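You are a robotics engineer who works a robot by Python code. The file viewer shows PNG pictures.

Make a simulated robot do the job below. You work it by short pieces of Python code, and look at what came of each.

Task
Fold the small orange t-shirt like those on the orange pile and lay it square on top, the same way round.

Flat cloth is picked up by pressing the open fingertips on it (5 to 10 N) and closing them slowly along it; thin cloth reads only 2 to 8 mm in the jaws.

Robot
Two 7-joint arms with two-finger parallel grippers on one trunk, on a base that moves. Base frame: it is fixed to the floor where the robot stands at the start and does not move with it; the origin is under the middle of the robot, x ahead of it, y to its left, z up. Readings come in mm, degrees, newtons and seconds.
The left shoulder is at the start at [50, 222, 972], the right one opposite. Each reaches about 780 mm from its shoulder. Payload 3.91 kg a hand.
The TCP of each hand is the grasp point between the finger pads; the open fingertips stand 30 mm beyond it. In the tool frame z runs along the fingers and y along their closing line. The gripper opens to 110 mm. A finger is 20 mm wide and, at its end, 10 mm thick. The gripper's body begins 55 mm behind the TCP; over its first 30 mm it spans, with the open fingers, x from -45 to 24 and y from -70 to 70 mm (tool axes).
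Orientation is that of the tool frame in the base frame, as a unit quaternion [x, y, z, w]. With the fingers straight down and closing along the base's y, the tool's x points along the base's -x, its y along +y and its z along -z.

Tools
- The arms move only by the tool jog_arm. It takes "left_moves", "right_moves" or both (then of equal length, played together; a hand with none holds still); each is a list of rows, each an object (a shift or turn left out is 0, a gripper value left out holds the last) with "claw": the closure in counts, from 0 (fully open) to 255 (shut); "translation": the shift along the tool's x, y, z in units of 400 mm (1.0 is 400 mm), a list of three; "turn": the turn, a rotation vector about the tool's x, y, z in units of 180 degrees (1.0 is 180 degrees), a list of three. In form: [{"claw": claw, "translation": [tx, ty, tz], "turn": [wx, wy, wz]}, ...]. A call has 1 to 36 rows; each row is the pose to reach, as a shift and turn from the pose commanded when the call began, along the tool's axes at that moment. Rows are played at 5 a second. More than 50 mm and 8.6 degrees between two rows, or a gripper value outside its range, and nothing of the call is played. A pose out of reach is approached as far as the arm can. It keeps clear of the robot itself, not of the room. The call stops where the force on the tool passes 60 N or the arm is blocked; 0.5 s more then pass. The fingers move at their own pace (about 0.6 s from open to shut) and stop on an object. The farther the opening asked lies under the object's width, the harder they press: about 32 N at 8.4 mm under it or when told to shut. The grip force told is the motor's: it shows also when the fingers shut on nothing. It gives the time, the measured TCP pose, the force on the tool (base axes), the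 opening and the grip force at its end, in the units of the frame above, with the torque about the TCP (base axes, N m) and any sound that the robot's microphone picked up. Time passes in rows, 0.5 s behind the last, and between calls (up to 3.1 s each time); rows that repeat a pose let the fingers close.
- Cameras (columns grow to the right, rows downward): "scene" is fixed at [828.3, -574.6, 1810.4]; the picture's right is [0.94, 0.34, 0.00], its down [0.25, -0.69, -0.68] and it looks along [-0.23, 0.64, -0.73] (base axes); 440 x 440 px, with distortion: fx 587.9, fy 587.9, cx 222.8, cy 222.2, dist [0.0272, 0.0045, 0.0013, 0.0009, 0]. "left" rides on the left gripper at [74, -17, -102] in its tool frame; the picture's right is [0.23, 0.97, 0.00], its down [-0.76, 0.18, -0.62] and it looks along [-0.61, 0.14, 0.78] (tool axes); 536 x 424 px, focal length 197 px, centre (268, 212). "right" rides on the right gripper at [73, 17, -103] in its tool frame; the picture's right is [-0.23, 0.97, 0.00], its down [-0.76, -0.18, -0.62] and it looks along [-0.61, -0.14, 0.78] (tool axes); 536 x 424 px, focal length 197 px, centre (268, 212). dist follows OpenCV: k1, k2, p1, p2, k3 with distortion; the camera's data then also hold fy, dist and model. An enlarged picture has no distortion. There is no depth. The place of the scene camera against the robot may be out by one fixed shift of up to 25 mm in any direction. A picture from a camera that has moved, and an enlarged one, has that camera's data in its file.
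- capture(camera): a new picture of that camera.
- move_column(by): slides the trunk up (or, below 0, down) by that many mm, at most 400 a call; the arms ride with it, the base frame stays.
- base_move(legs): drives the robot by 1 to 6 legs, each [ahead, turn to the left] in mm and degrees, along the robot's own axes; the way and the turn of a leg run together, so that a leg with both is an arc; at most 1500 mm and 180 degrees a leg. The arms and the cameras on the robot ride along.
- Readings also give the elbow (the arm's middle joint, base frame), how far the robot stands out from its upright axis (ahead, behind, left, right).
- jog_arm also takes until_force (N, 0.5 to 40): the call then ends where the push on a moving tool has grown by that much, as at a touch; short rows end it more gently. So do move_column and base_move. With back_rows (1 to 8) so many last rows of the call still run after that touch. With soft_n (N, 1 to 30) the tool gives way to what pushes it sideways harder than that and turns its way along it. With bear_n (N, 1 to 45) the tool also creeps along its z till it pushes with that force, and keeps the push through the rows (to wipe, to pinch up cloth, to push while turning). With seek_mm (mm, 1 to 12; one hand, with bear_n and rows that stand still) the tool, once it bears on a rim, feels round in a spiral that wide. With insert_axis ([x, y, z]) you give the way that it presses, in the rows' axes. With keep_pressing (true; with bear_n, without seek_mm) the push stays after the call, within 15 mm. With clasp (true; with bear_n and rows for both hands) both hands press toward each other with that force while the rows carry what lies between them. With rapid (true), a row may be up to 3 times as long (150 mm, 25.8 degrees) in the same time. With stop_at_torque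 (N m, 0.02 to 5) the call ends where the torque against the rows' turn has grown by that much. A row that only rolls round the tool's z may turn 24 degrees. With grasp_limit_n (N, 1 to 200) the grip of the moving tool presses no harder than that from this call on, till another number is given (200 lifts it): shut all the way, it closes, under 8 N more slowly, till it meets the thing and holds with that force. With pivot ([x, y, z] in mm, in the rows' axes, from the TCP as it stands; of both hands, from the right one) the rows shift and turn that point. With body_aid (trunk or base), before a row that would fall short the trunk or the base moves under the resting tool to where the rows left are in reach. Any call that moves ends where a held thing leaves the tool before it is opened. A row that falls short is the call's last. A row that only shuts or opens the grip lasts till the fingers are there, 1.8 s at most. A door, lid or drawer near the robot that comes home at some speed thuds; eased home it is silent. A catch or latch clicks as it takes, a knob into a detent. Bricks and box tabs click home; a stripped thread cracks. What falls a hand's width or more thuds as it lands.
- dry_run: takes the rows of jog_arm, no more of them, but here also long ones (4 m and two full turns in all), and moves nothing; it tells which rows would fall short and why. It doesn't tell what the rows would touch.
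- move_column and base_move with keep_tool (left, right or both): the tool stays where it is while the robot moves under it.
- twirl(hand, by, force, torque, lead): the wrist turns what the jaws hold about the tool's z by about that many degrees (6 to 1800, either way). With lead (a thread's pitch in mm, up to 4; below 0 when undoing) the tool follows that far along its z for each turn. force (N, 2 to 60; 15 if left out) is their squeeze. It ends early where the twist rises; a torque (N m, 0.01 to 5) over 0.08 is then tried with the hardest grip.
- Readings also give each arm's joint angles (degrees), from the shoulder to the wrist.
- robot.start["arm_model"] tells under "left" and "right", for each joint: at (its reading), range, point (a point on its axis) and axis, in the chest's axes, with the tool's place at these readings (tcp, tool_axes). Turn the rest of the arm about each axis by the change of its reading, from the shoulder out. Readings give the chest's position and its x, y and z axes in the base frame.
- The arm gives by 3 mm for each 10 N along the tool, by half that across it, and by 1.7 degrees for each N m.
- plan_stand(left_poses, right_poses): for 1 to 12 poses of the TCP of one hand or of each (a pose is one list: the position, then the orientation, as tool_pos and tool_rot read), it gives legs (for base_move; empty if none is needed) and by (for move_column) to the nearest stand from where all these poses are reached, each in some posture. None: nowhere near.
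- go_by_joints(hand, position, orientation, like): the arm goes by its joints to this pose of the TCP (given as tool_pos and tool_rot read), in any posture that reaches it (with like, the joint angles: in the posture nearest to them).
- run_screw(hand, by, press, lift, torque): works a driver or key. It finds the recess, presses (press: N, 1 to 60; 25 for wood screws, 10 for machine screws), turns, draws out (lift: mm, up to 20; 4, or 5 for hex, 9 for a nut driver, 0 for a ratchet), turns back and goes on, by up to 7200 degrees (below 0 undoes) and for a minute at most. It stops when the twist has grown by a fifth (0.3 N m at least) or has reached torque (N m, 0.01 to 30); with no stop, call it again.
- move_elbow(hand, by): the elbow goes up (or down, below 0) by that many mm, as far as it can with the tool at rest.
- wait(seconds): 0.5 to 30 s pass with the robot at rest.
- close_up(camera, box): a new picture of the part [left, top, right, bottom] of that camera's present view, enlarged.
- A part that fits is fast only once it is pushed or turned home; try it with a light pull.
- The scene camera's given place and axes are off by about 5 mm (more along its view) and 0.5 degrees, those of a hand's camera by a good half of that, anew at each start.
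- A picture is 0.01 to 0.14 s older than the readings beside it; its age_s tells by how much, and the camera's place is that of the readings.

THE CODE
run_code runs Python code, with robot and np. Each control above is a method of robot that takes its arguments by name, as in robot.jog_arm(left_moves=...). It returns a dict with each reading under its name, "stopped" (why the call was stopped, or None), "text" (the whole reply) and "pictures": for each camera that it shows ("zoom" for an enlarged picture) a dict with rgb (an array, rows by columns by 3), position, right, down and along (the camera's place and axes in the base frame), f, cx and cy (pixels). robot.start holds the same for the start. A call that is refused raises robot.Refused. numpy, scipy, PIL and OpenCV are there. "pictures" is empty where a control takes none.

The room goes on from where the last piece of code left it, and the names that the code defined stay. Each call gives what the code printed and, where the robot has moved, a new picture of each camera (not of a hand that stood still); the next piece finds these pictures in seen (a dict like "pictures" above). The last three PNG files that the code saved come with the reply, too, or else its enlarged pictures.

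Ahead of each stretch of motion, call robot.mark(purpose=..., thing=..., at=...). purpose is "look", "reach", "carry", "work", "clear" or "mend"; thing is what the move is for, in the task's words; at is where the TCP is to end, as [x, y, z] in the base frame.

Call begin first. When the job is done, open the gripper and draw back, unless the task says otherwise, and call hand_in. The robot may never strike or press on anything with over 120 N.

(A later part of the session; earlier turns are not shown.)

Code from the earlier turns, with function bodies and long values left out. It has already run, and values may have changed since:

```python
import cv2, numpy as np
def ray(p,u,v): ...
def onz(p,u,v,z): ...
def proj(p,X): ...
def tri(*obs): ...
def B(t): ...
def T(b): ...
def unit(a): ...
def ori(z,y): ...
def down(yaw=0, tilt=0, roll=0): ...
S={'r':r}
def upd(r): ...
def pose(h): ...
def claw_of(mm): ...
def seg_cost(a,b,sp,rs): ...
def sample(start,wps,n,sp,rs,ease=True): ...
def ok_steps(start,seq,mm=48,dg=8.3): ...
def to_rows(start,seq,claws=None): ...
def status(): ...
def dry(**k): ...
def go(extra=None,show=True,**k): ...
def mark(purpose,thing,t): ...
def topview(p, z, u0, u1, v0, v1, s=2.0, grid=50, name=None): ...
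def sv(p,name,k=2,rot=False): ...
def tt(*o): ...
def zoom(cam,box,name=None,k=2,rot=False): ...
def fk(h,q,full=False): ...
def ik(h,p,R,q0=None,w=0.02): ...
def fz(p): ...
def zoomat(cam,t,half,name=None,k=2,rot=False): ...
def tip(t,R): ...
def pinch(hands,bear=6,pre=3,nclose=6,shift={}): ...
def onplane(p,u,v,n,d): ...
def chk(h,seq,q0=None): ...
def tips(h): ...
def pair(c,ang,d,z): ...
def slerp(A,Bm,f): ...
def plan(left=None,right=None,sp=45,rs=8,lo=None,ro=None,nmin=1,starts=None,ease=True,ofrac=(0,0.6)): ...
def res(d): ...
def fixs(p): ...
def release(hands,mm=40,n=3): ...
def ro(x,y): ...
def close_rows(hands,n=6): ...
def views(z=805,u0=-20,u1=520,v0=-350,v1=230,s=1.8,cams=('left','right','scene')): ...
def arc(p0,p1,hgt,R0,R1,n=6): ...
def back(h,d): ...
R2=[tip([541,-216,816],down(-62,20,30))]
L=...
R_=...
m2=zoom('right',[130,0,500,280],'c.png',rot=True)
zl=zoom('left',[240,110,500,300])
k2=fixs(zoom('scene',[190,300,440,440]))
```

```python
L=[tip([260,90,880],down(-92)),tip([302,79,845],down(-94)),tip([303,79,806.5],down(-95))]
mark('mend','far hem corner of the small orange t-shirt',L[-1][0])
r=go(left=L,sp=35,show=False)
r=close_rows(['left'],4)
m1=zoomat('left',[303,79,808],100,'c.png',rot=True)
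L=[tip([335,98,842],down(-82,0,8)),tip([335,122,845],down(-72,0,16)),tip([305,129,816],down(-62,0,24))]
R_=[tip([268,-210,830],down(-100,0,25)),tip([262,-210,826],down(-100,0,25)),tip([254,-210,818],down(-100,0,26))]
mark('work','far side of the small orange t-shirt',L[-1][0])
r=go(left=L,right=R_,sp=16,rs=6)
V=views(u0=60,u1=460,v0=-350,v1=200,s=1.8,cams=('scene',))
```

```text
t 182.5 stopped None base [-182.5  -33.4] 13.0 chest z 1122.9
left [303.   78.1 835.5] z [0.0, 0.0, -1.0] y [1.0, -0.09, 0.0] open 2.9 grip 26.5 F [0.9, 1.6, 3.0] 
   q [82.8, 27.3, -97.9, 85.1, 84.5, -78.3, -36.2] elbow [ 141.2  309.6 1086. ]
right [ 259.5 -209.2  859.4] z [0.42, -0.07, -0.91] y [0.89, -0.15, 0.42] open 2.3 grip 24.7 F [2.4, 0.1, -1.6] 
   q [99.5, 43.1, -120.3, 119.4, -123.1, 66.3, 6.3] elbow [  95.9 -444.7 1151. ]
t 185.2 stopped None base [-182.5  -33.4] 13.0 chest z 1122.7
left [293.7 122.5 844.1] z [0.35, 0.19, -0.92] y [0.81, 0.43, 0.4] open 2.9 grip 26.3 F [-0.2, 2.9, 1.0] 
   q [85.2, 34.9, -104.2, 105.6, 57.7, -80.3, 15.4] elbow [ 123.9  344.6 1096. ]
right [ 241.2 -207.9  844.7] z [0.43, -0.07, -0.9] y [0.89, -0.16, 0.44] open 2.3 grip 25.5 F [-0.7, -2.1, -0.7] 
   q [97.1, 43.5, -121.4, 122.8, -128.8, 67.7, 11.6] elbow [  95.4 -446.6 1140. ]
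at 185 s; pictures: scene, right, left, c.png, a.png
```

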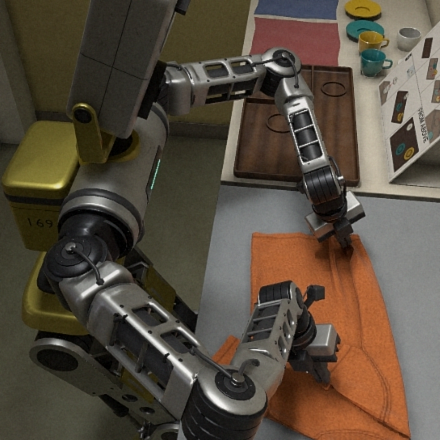

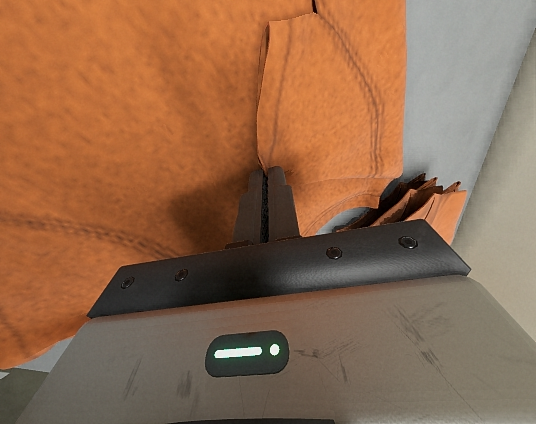

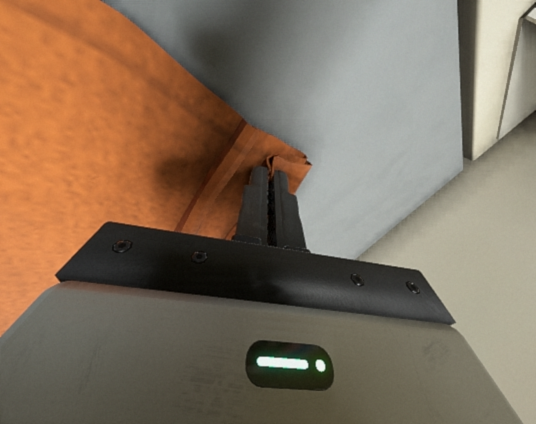

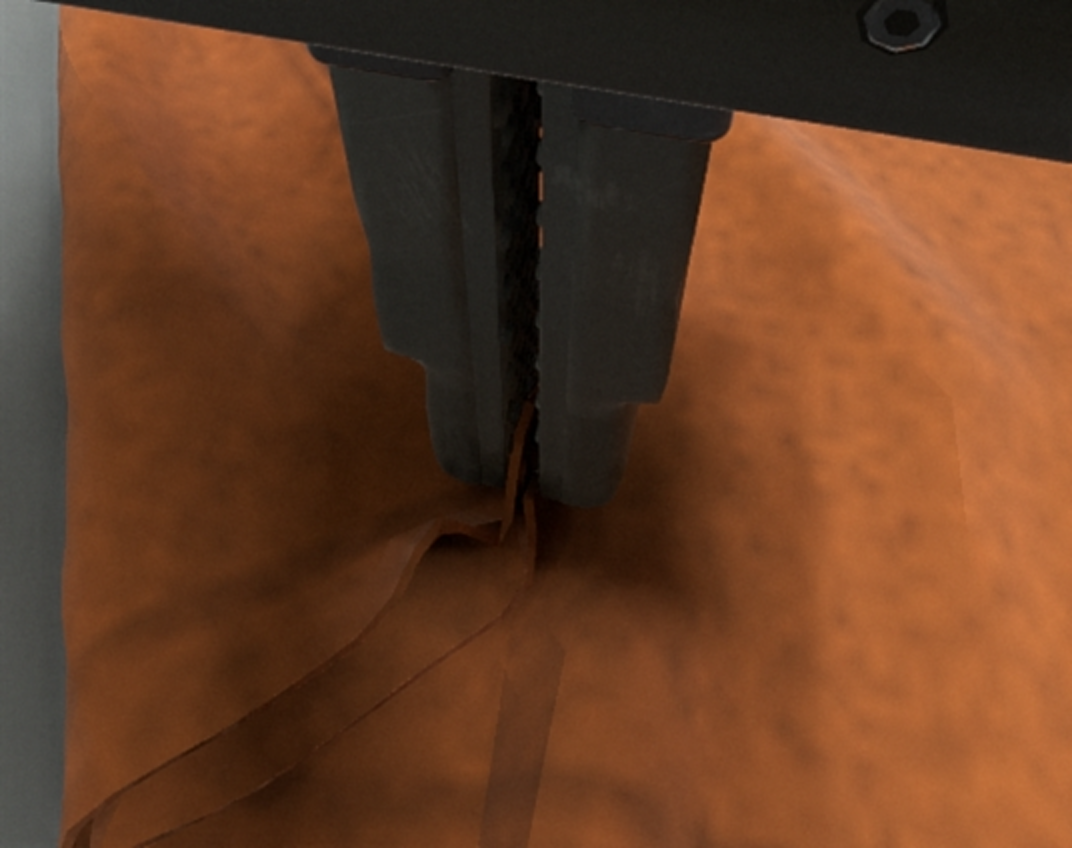

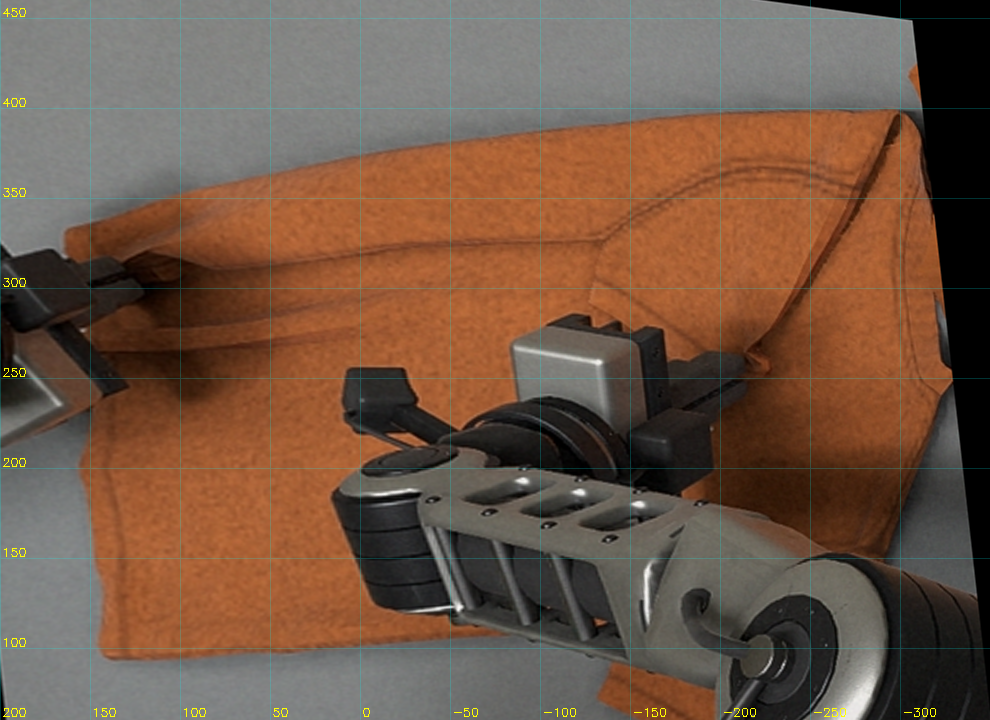

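```python
mark('clear','small orange t-shirt',[40,-205,920])
release(['left','right'],20)
L=[back('left',40),tip([255,130,900],down(-85,0,3))]
R_=[back('right',40),tip([150,-240,940],down(-80,0,0))]
r=go(left=L,right=R_,sp=35)
V=views(u0=0,u1=440,v0=-350,v1=200,s=1.8,cams=('scene',))
m1=zoomat('left',[290,110,808],150,'b.png')
topview(m1,807,120,420,-20,200,s=3.3,grid=20,name='c.png')
```

```text
t 192.5 stopped None base [-182.5  -33.4] 13.0 chest z 1124.2
left [253.3 129.9 929.6] z [0.06, 0.0, -1.0] y [0.99, 0.09, 0.06] open 19.9 grip 0.1 F [0.6, 2.3, 0.6] 
   q [92.8, 43.3, -94.4, 107.6, 88.3, -85.6, -20.3] elbow [  99.6  380.3 1134. ]
right [ 150.  -238.8  970.5] z [-0.0, 0.0, -1.0] y [0.98, 0.17, -0.0] open 20.3 grip 0.0 F [-0.9, 0.9, -0.5] 
   q [116.5, 58.2, -111.5, 129.7, -78.3, 82.5, -32.0] elbow [  25.8 -496.7 1194. ]
at 192 s; pictures: scene, right, left, a.png, b.png, c.png
```

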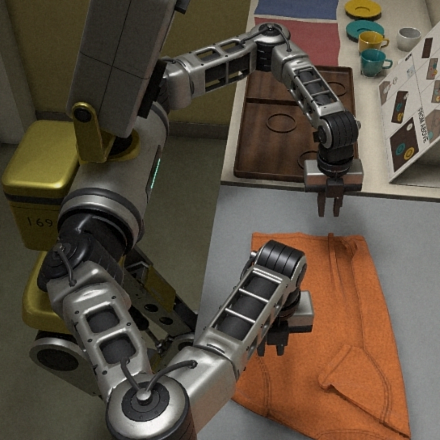

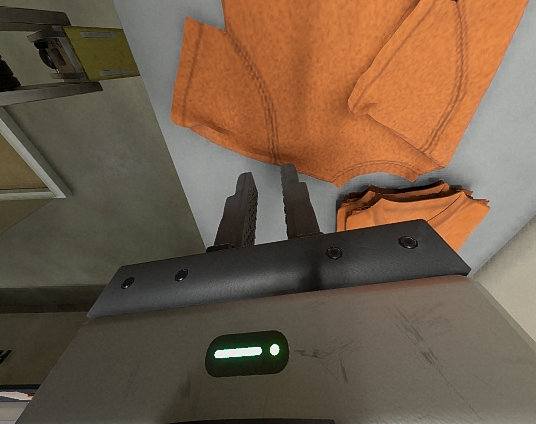

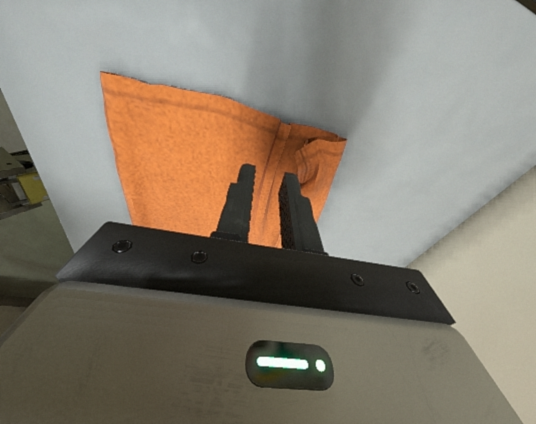

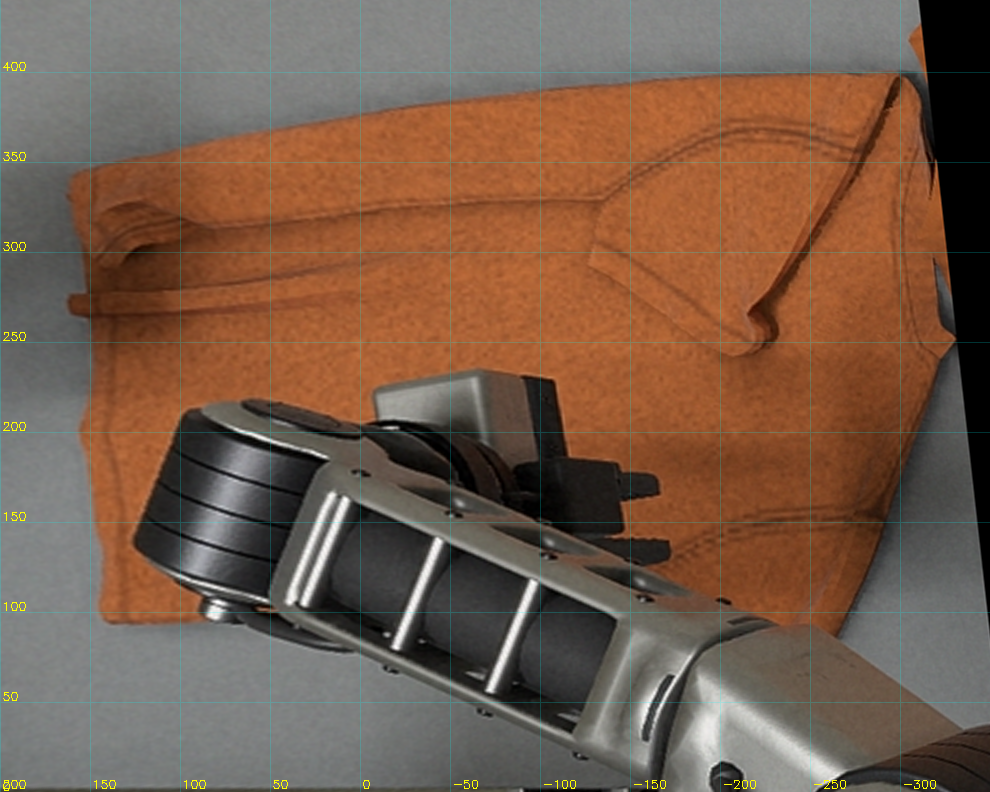

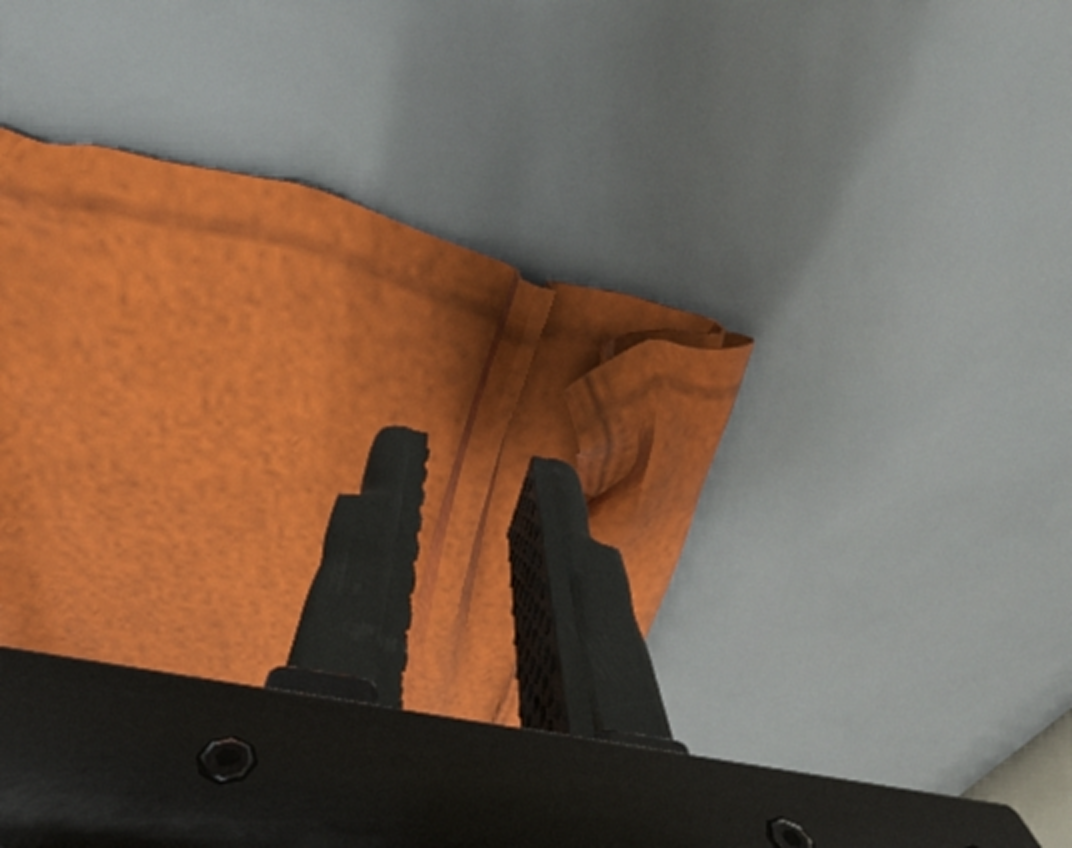

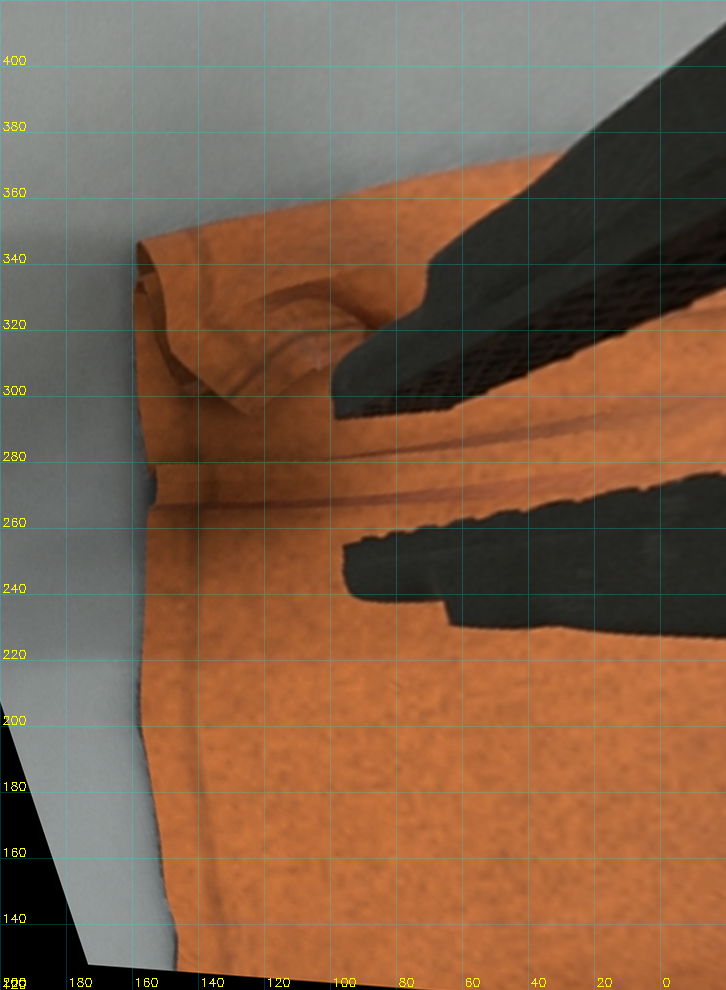

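```python
print('D',T(onz(seen['right'],172,122,805)),'C',T(onz(seen['right'],187,17,805)))
L=[tip([320,135,840],down(-88)),tip([325,135,805],down(-90))]
R_=[tip([80,-222,900],down(-88)),tip([45,-215,865],down(-90))]
dry(left=L,right=R_)
mark('mend','far hem corner of the small orange t-shirt',[349,135,835])
r=go(left=L,right=R_,sp=28,lo=10,ro=36)
r=go(left=[tip([349,134,804.5],down(-90))],sp=8)
V=views(u0=0,u1=440,v0=-350,v1=200,s=1.8,cams=('scene',))
m2=zoomat('right',[45,-210,805],150)
topview(m2,805,-10,170,-300,-110,s=4,grid=20,name='c.png')
```

```text
D [  26.8 -224.6  805. ] C [  75.9 -130.9  805. ]
4 rows; right hand would fall short: row 3, 4 (row 3: joint 4 at its end (1 is at the shoulder); short by 21.0 mm and 1.0 degrees; the last pose is in reach with the trunk moved by 100.0 mm; with body_aid the robot looks for a place from which the rows are in reach)
t 194.0 stopped None base [-182.5  -33.4] 13.0 chest z 1123.3
left [322.2 135.3 855.9] z [-0.0, 0.0, -1.0] y [1.0, 0.02, -0.0] open 10.6 grip 0.1 F [-0.8, 2.0, 1.9] 
   q [85.3, 33.9, -97.6, 83.5, 87.4, -79.7, -38.4] elbow [ 126.9  339.8 1100. ]
right [  85.8 -223.1  933.7] z [-0.0, -0.01, -1.0] y [1.0, 0.05, -0.0] open 35.4 grip 0.1 F [1.7, 2.1, -0.3] 
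   q [114.8, 58.3, -116.2, 143.9, -86.2, 77.3, -10.6] elbow [  26.8 -497.  1187. ]
t 195.1 stopped None base [-182.5  -33.4] 13.0 chest z 1123.3
left [349.1 134.  836. ] z [0.0, 0.0, -1.0] y [1.0, -0.0, 0.0] open 10.7 grip 0.1 F [-1.4, 2.1, 2.9] 
   q [82.9, 29.4, -97.4, 73.7, 87.0, -77.9, -44.8] elbow [ 136.3  319.  1087. ]
right [  86.  -223.1  933.9] z [-0.0, -0.01, -1.0] y [1.0, 0.05, -0.0] open 35.4 grip 0.0 F [1.7, 2.1, -0.3] 
   q [114.8, 58.3, -116.1, 143.9, -86.2, 77.3, -10.6] elbow [  26.8 -497.  1187. ]
at 195 s; pictures: scene, right, left, a.png, c.png
```

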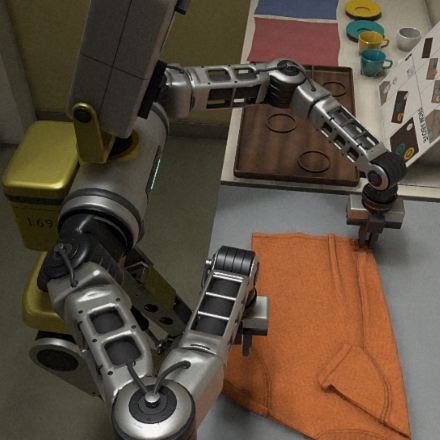

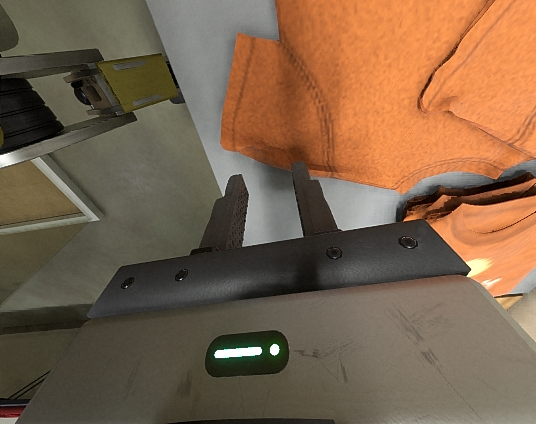

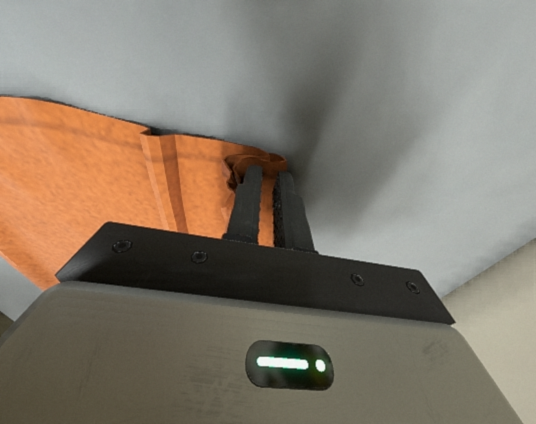

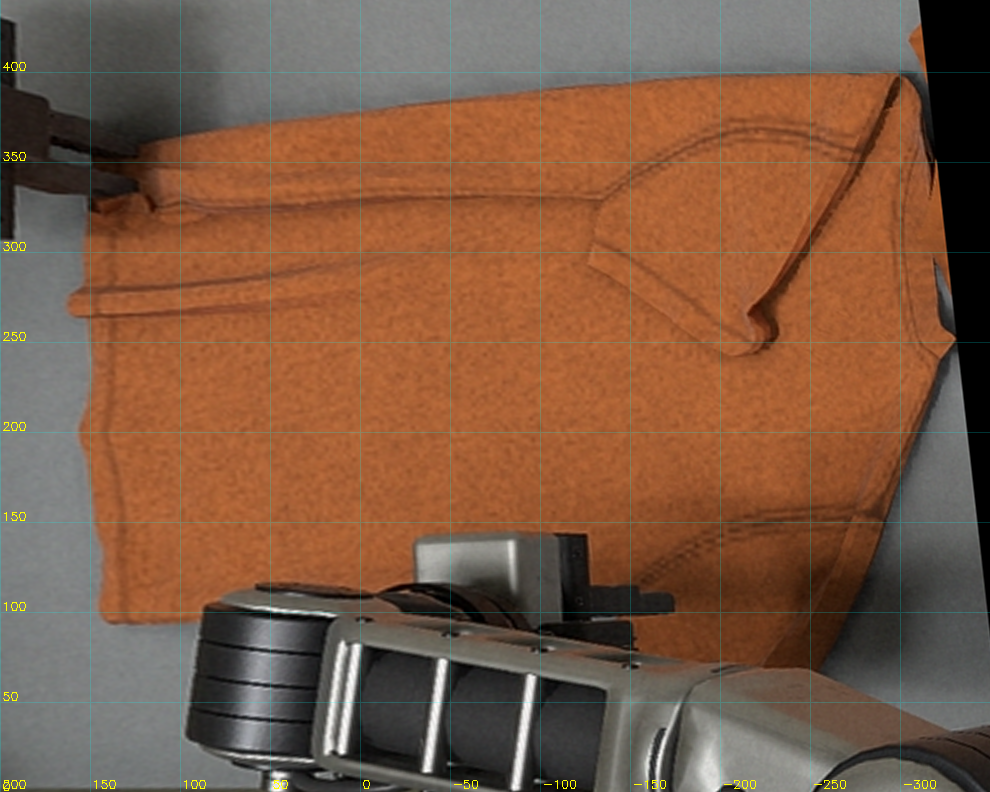

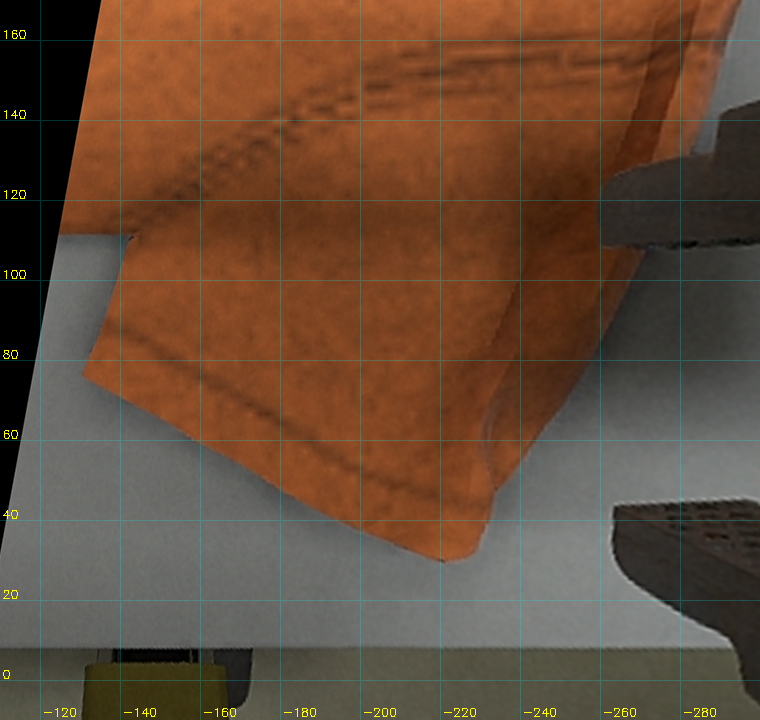

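```python
def go(extra=None,show=True,check=True,**k):
    m=plan(**k);n=len(list(m.values())[0]);assert n<=36,n
    if check:
        d=robot.dry_run(**m)
        if 'every row is in reach' not in d['text']: raise RuntimeError(d['text'])
    r=upd(robot.jog_arm(**m,**(extra or {})))
    if r['stopped'] or show: status()
    return r
r=go(left=[tip([355,134,804],down(-90)),tip([370,134,804],down(-90))],sp=6)
V=views(u0=0,u1=440,v0=-350,v1=200,s=1.8,cams=('scene',))
m1=zoomat('left',[320,130,808],150,'b.png')
```

```text
t 196.5 stopped None base [-182.4  -33.3] 13.0 chest z 1123.2
left [369.9 133.6 835.2] z [0.01, -0.0, -1.0] y [1.0, -0.0, 0.01] open 9.8 grip 0.1 F [-1.7, 1.0, 4.9] 
   q [82.4, 26.1, -96.4, 66.3, 87.4, -78.0, -49.0] elbow [ 143.  304. 1084.]
right [  85.8 -223.2  933.9] z [-0.0, -0.01, -1.0] y [1.0, 0.05, -0.0] open 35.4 grip 0.0 F [1.7, 2.1, -0.3] 
   q [114.8, 58.3, -116.1, 143.9, -86.2, 77.3, -10.6] elbow [  27.7 -497.2 1187. ]
at 197 s; pictures: scene, left, a.png, b.png
```

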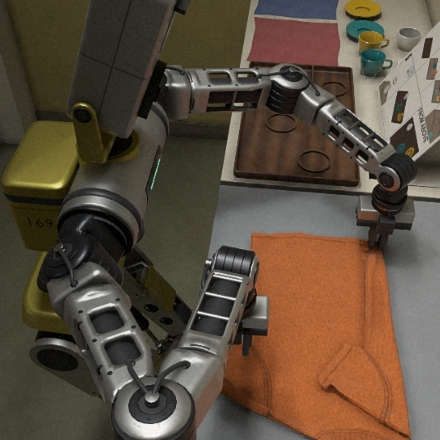

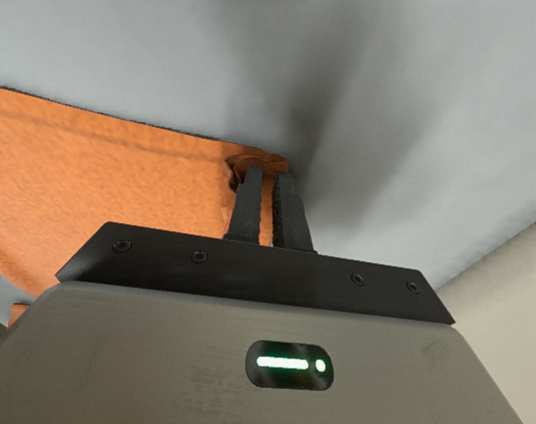

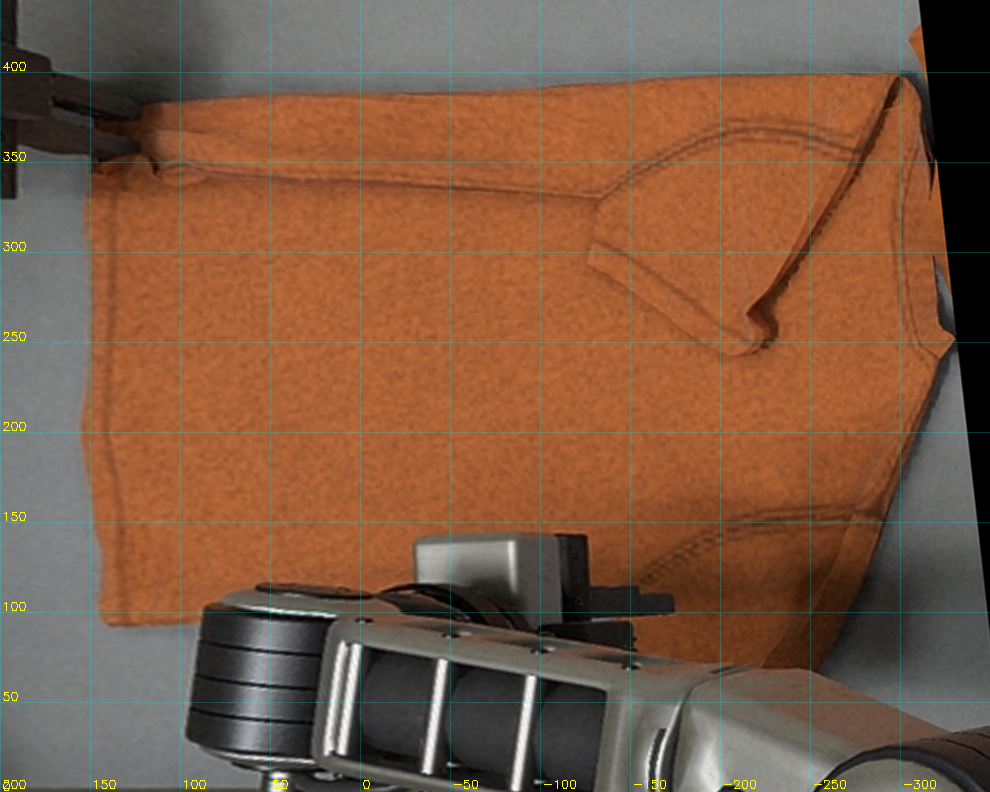

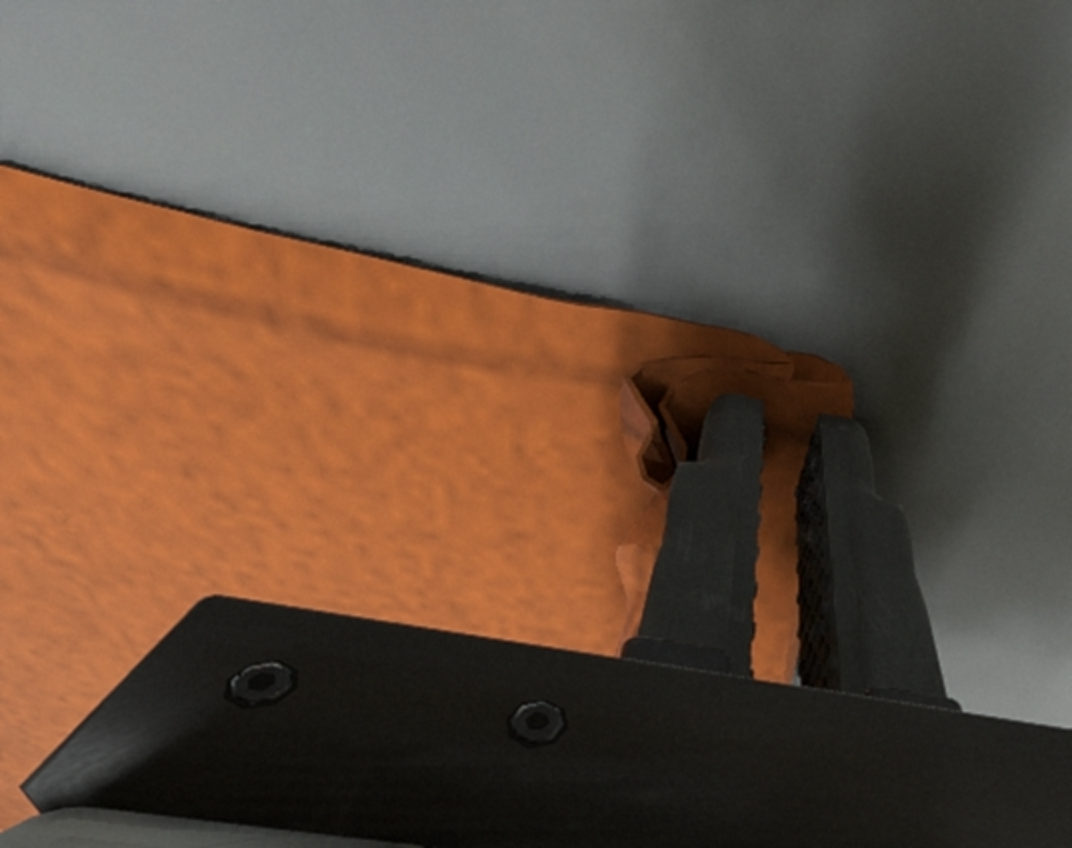

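```python
L=[tip([366,134,850],down(-90)),tip([200,132,890],down(-90)),tip([102,130,850],down(-90))]
R_=[tip([80,-222,895],down(-89,8)),tip([55,-220,875],down(-90,20)),tip([38,-217,850],down(-90,26))]
dry(left=L+[tip([99,129,801],down(-90))],right=R_+[tip([36,-221,804],down(-90,26))])
mark('reach','near side of the small orange t-shirt',R_[-1][0])
r=go(left=L,right=R_,lo=36,ro=36,ofrac=(0.3,0.9))
m1=zoomat('left',[110,125,805],130);m2=zoomat('right',[45,-210,805],130)
topview(m1,804,60,180,70,190,s=5,grid=20,name='b.png');topview(m2,805,0,120,-270,-150,s=5,grid=20,name='c.png')
V=views(u0=0,u1=440,v0=-350,v1=200,s=1.8,cams=('scene',))
```

```text
12 rows; every row is in reach
t 199.1 stopped None base [-182.5  -33.4] 13.0 chest z 1123.9
left [101.6 130.  879. ] z [-0.0, -0.0, -1.0] y [1.0, -0.0, -0.0] open 35.9 grip 0.2 F [1.5, 2.2, -0.1] 
   q [87.2, 52.2, -101.1, 138.2, 79.1, -82.4, -3.1] elbow [  67.5  413.7 1110. ]
right [  38.4 -203.4  876.7] z [-0.0, -0.44, -0.9] y [1.0, -0.0, 0.0] open 35.4 grip 0.1 F [1.1, 1.3, 0.3] 
   q [104.0, 22.7, -122.7, 141.9, -91.7, 86.4, 25.6] elbow [ 143.5 -353.3 1182. ]
at 199 s; pictures: scene, right, left, b.png, c.png, a.png
```

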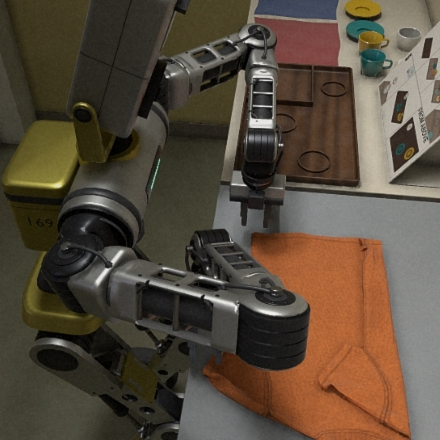

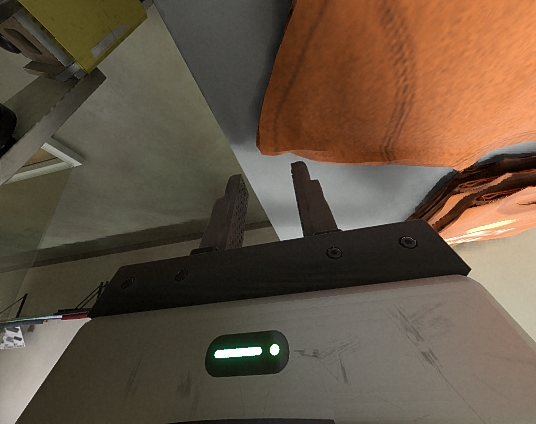

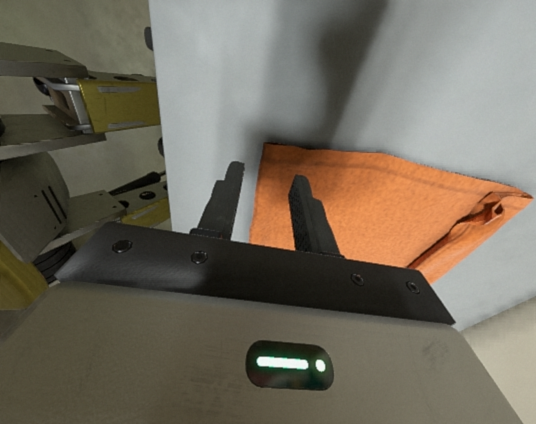

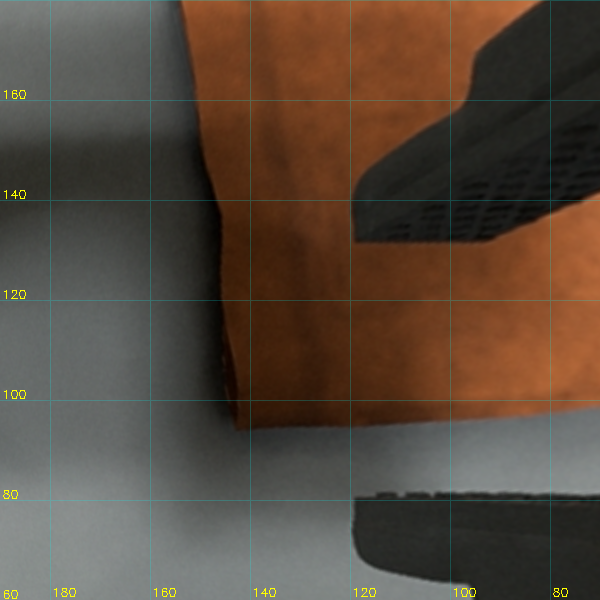

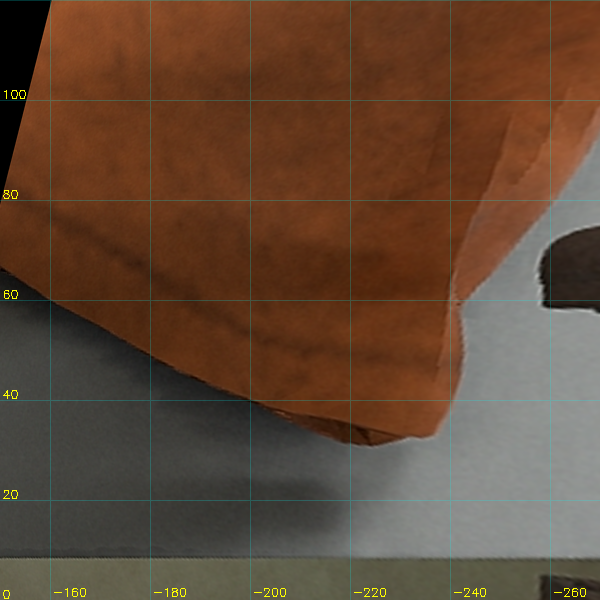

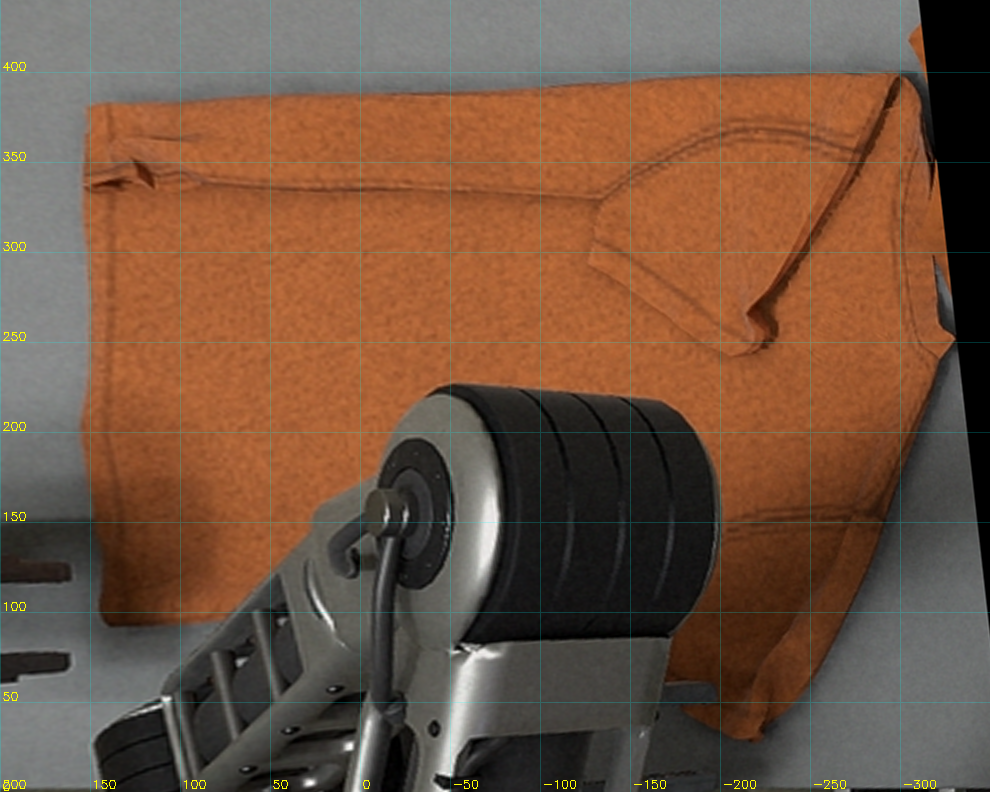

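```python
L=[tip([98,130,801],down(-90))];R_=[tip([36,-227,804.5],down(-90,26))]
mark('reach','near side of the small orange t-shirt',R_[-1][0])
r=go(left=L,right=R_,sp=20)
def close_shift(sh,n=5):
    m={}
    for h,d in sh.items():
        p,R=pose(h);c0=claw_of(S['r'][h+'_opening']);d=R.T@np.array(d,float)/400
        m[h+'_moves']=[{'claw':int(round(c0+(255-c0)*(i+1)/n)),'translation':[float(x) for x in d*(i+1)/n]} for i in range(n)]
        m[h+'_moves']+=[dict(m[h+'_moves'][-1])]
    r=upd(robot.jog_arm(**m));status();return r
r=close_shift({'left':[14,0,0],'right':[14,0,0]})
m1=zoomat('left',[112,130,805],100,'b.png',rot=True);m2=zoomat('right',[50,-227,805],100,'c.png',rot=True)
V=views(u0=0,u1=440,v0=-350,v1=200,s=1.8,cams=('scene',))
```

```text
t 200.1 stopped None base [-182.5  -33.3] 13.0 chest z 1124.3
left [ 99.  130.5 832.5] z [-0.0, -0.0, -1.0] y [1.0, -0.0, -0.0] open 35.9 grip 0.2 F [-0.5, 2.2, 7.4] 
   q [80.5, 51.2, -105.4, 135.5, 69.3, -78.6, -2.7] elbow [  67.7  410.5 1086. ]
right [  35.4 -213.5  833. ] z [0.0, -0.44, -0.9] y [1.0, -0.0, 0.01] open 35.3 grip 0.1 F [0.5, 0.8, 6.8] 
   q [97.7, 22.3, -129.7, 139.6, -102.1, 84.2, 27.4] elbow [ 148.9 -352.5 1149. ]
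t 201.6 stopped None base [-182.5  -33.4] 13.0 chest z 1123.9
left [111.9 130.7 832.5] z [0.0, 0.0, -1.0] y [1.0, -0.0, 0.0] open 2.5 grip 22.8 F [-3.5, 2.1, 7.9] 
   q [80.9, 50.7, -104.8, 133.0, 70.6, -78.4, -5.0] elbow [  70.4  408.9 1087. ]
right [  49.2 -213.8  833. ] z [-0.0, -0.44, -0.9] y [1.0, -0.0, -0.0] open 2.8 grip 31.9 F [-1.7, -0.3, 7.5] 
   q [98.5, 23.3, -129.5, 137.3, -100.9, 83.9, 23.4] elbow [ 146.5 -358.1 1153. ]
at 202 s; pictures: scene, right, left, b.png, c.png, a.png
```

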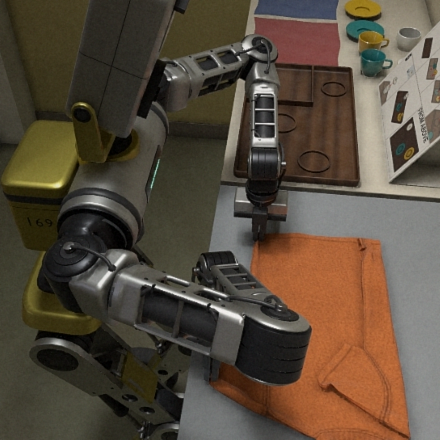

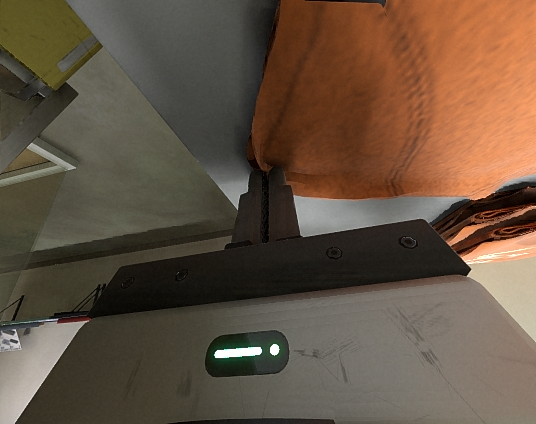

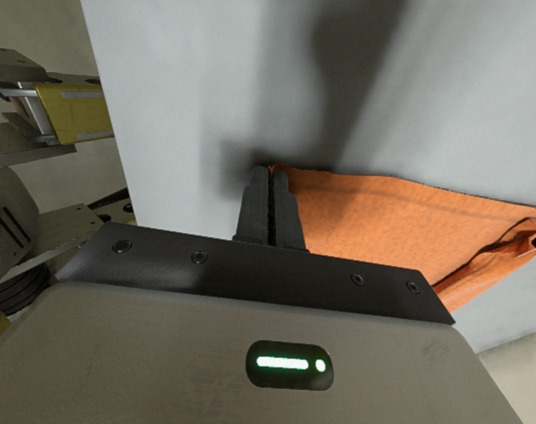

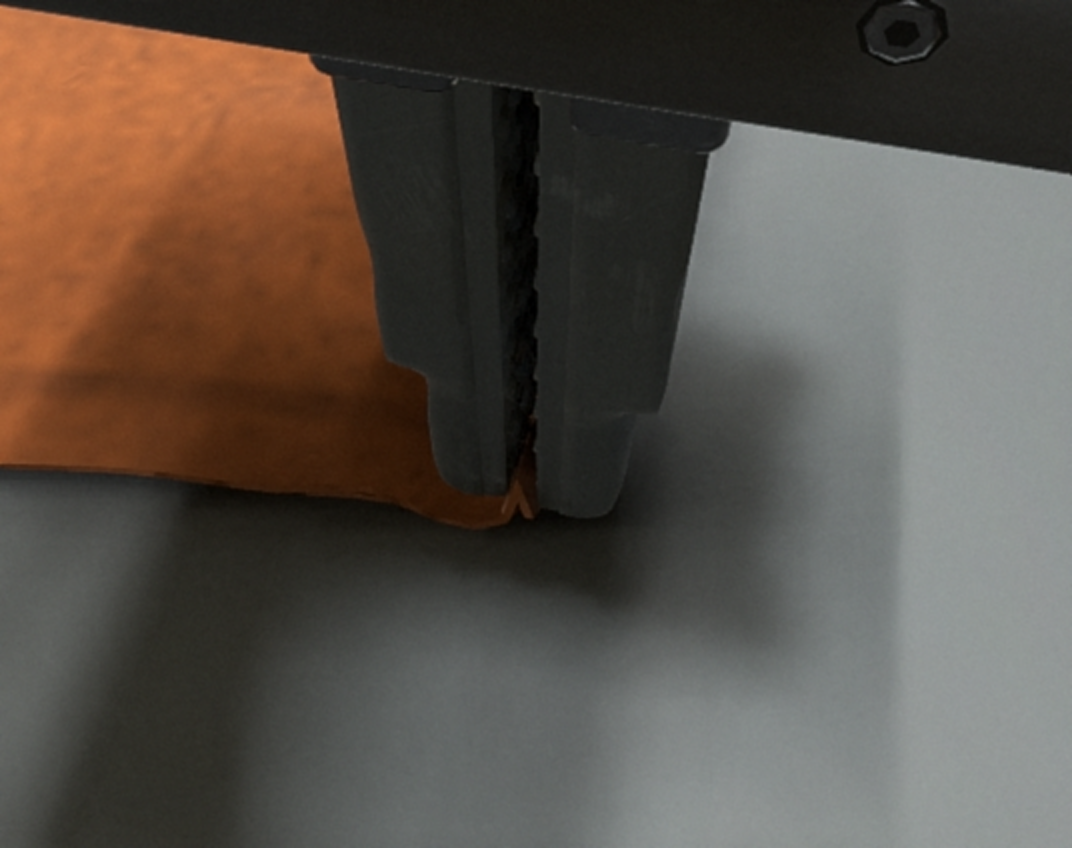

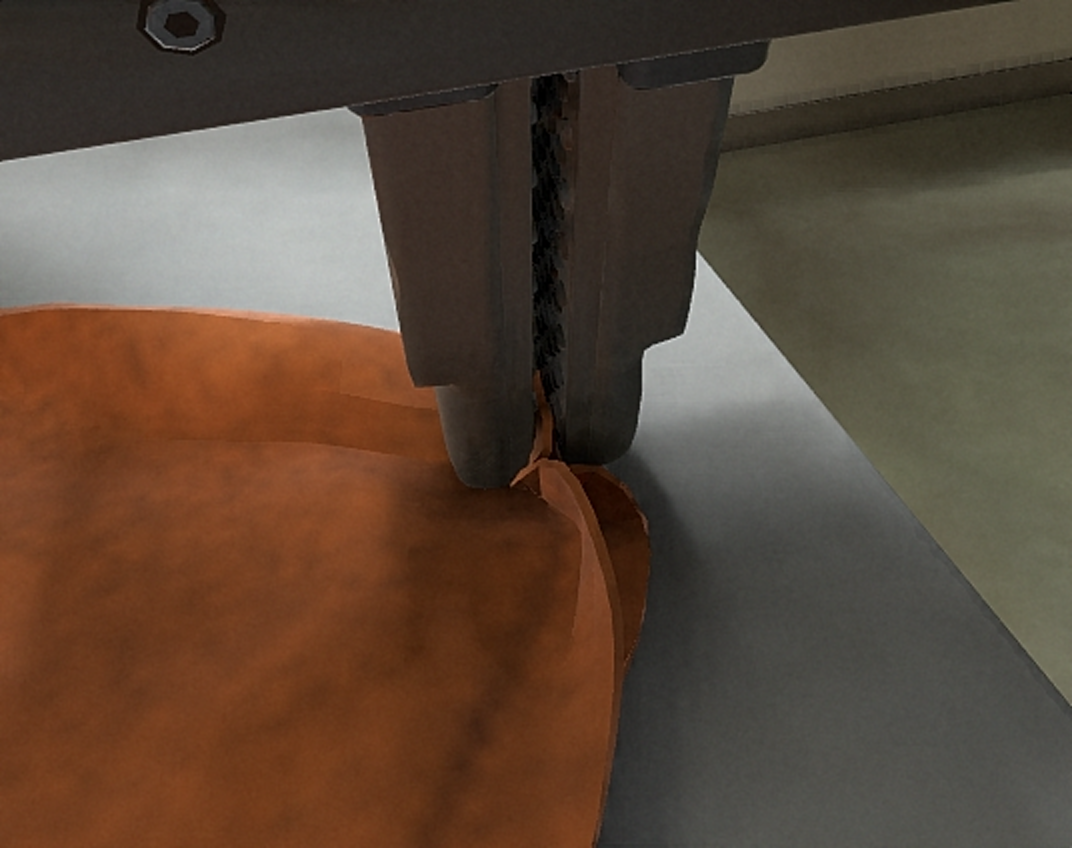

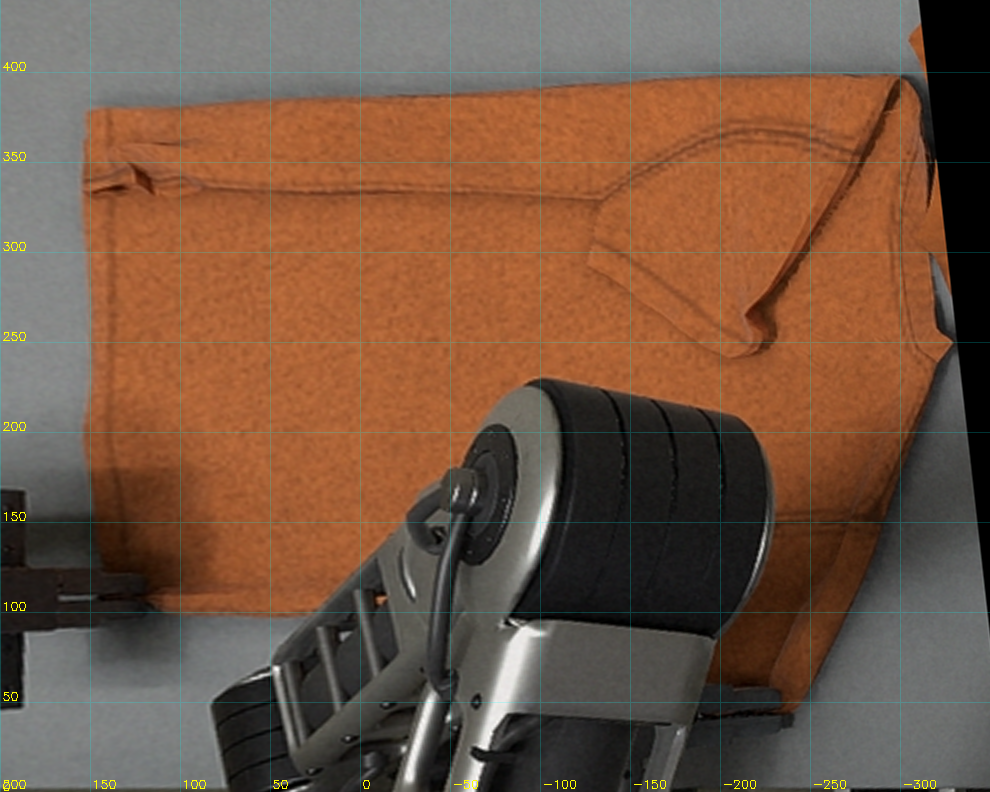

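```python
print(tips('left'),tips('right'))
L=[tip([120,131,828],down(-90,0,-3)),tip([148,132,852],down(-90,0,-8)),tip([186,134,858],down(-90,0,-14)),tip([222,136,845],down(-90,0,-20)),tip([243,137,822],down(-90,0,-24))]
R_=[tip([66,-224,858],down(-90,22,-3)),tip([120,-219,898],down(-90,15,-7)),tip([200,-214,908],down(-89,8,-11)),tip([275,-210,882],down(-88,3,-14)),tip([324,-209,838],down(-86,0,-15))]
mark('work','near side of the small orange t-shirt',R_[-1][0])
r=go(left=L,right=R_,sp=30,rs=7)
V=views(u0=100,u1=440,v0=-350,v1=200,s=1.8,cams=('scene','right'))
m2=zoom('right',[30,0,400,280],'c.png',rot=True)
```

```text
[112.  130.7 802.5] [  49.1 -227.   806.1]
t 204.9 stopped None base [-182.5  -33.4] 13.0 chest z 1123.7
left [255.8 137.5 847.4] z [-0.41, -0.0, -0.91] y [0.91, -0.0, -0.41] open 2.5 grip 22.8 F [1.1, 2.7, 0.8] 
   q [82.6, 32.0, -98.2, 78.6, 103.9, -93.5, -43.9] elbow [ 130.1  331.8 1087. ]
right [ 332.2 -209.3  865.9] z [-0.26, -0.01, -0.97] y [0.96, 0.07, -0.26] open 2.8 grip 32.1 F [0.2, 1.1, -0.4] 
   q [93.1, 23.6, -112.4, 63.1, -69.2, 85.2, -59.0] elbow [ 147.9 -356.4 1131. ]
at 206 s; pictures: scene, right, left, a.png, b.png, c.png
```

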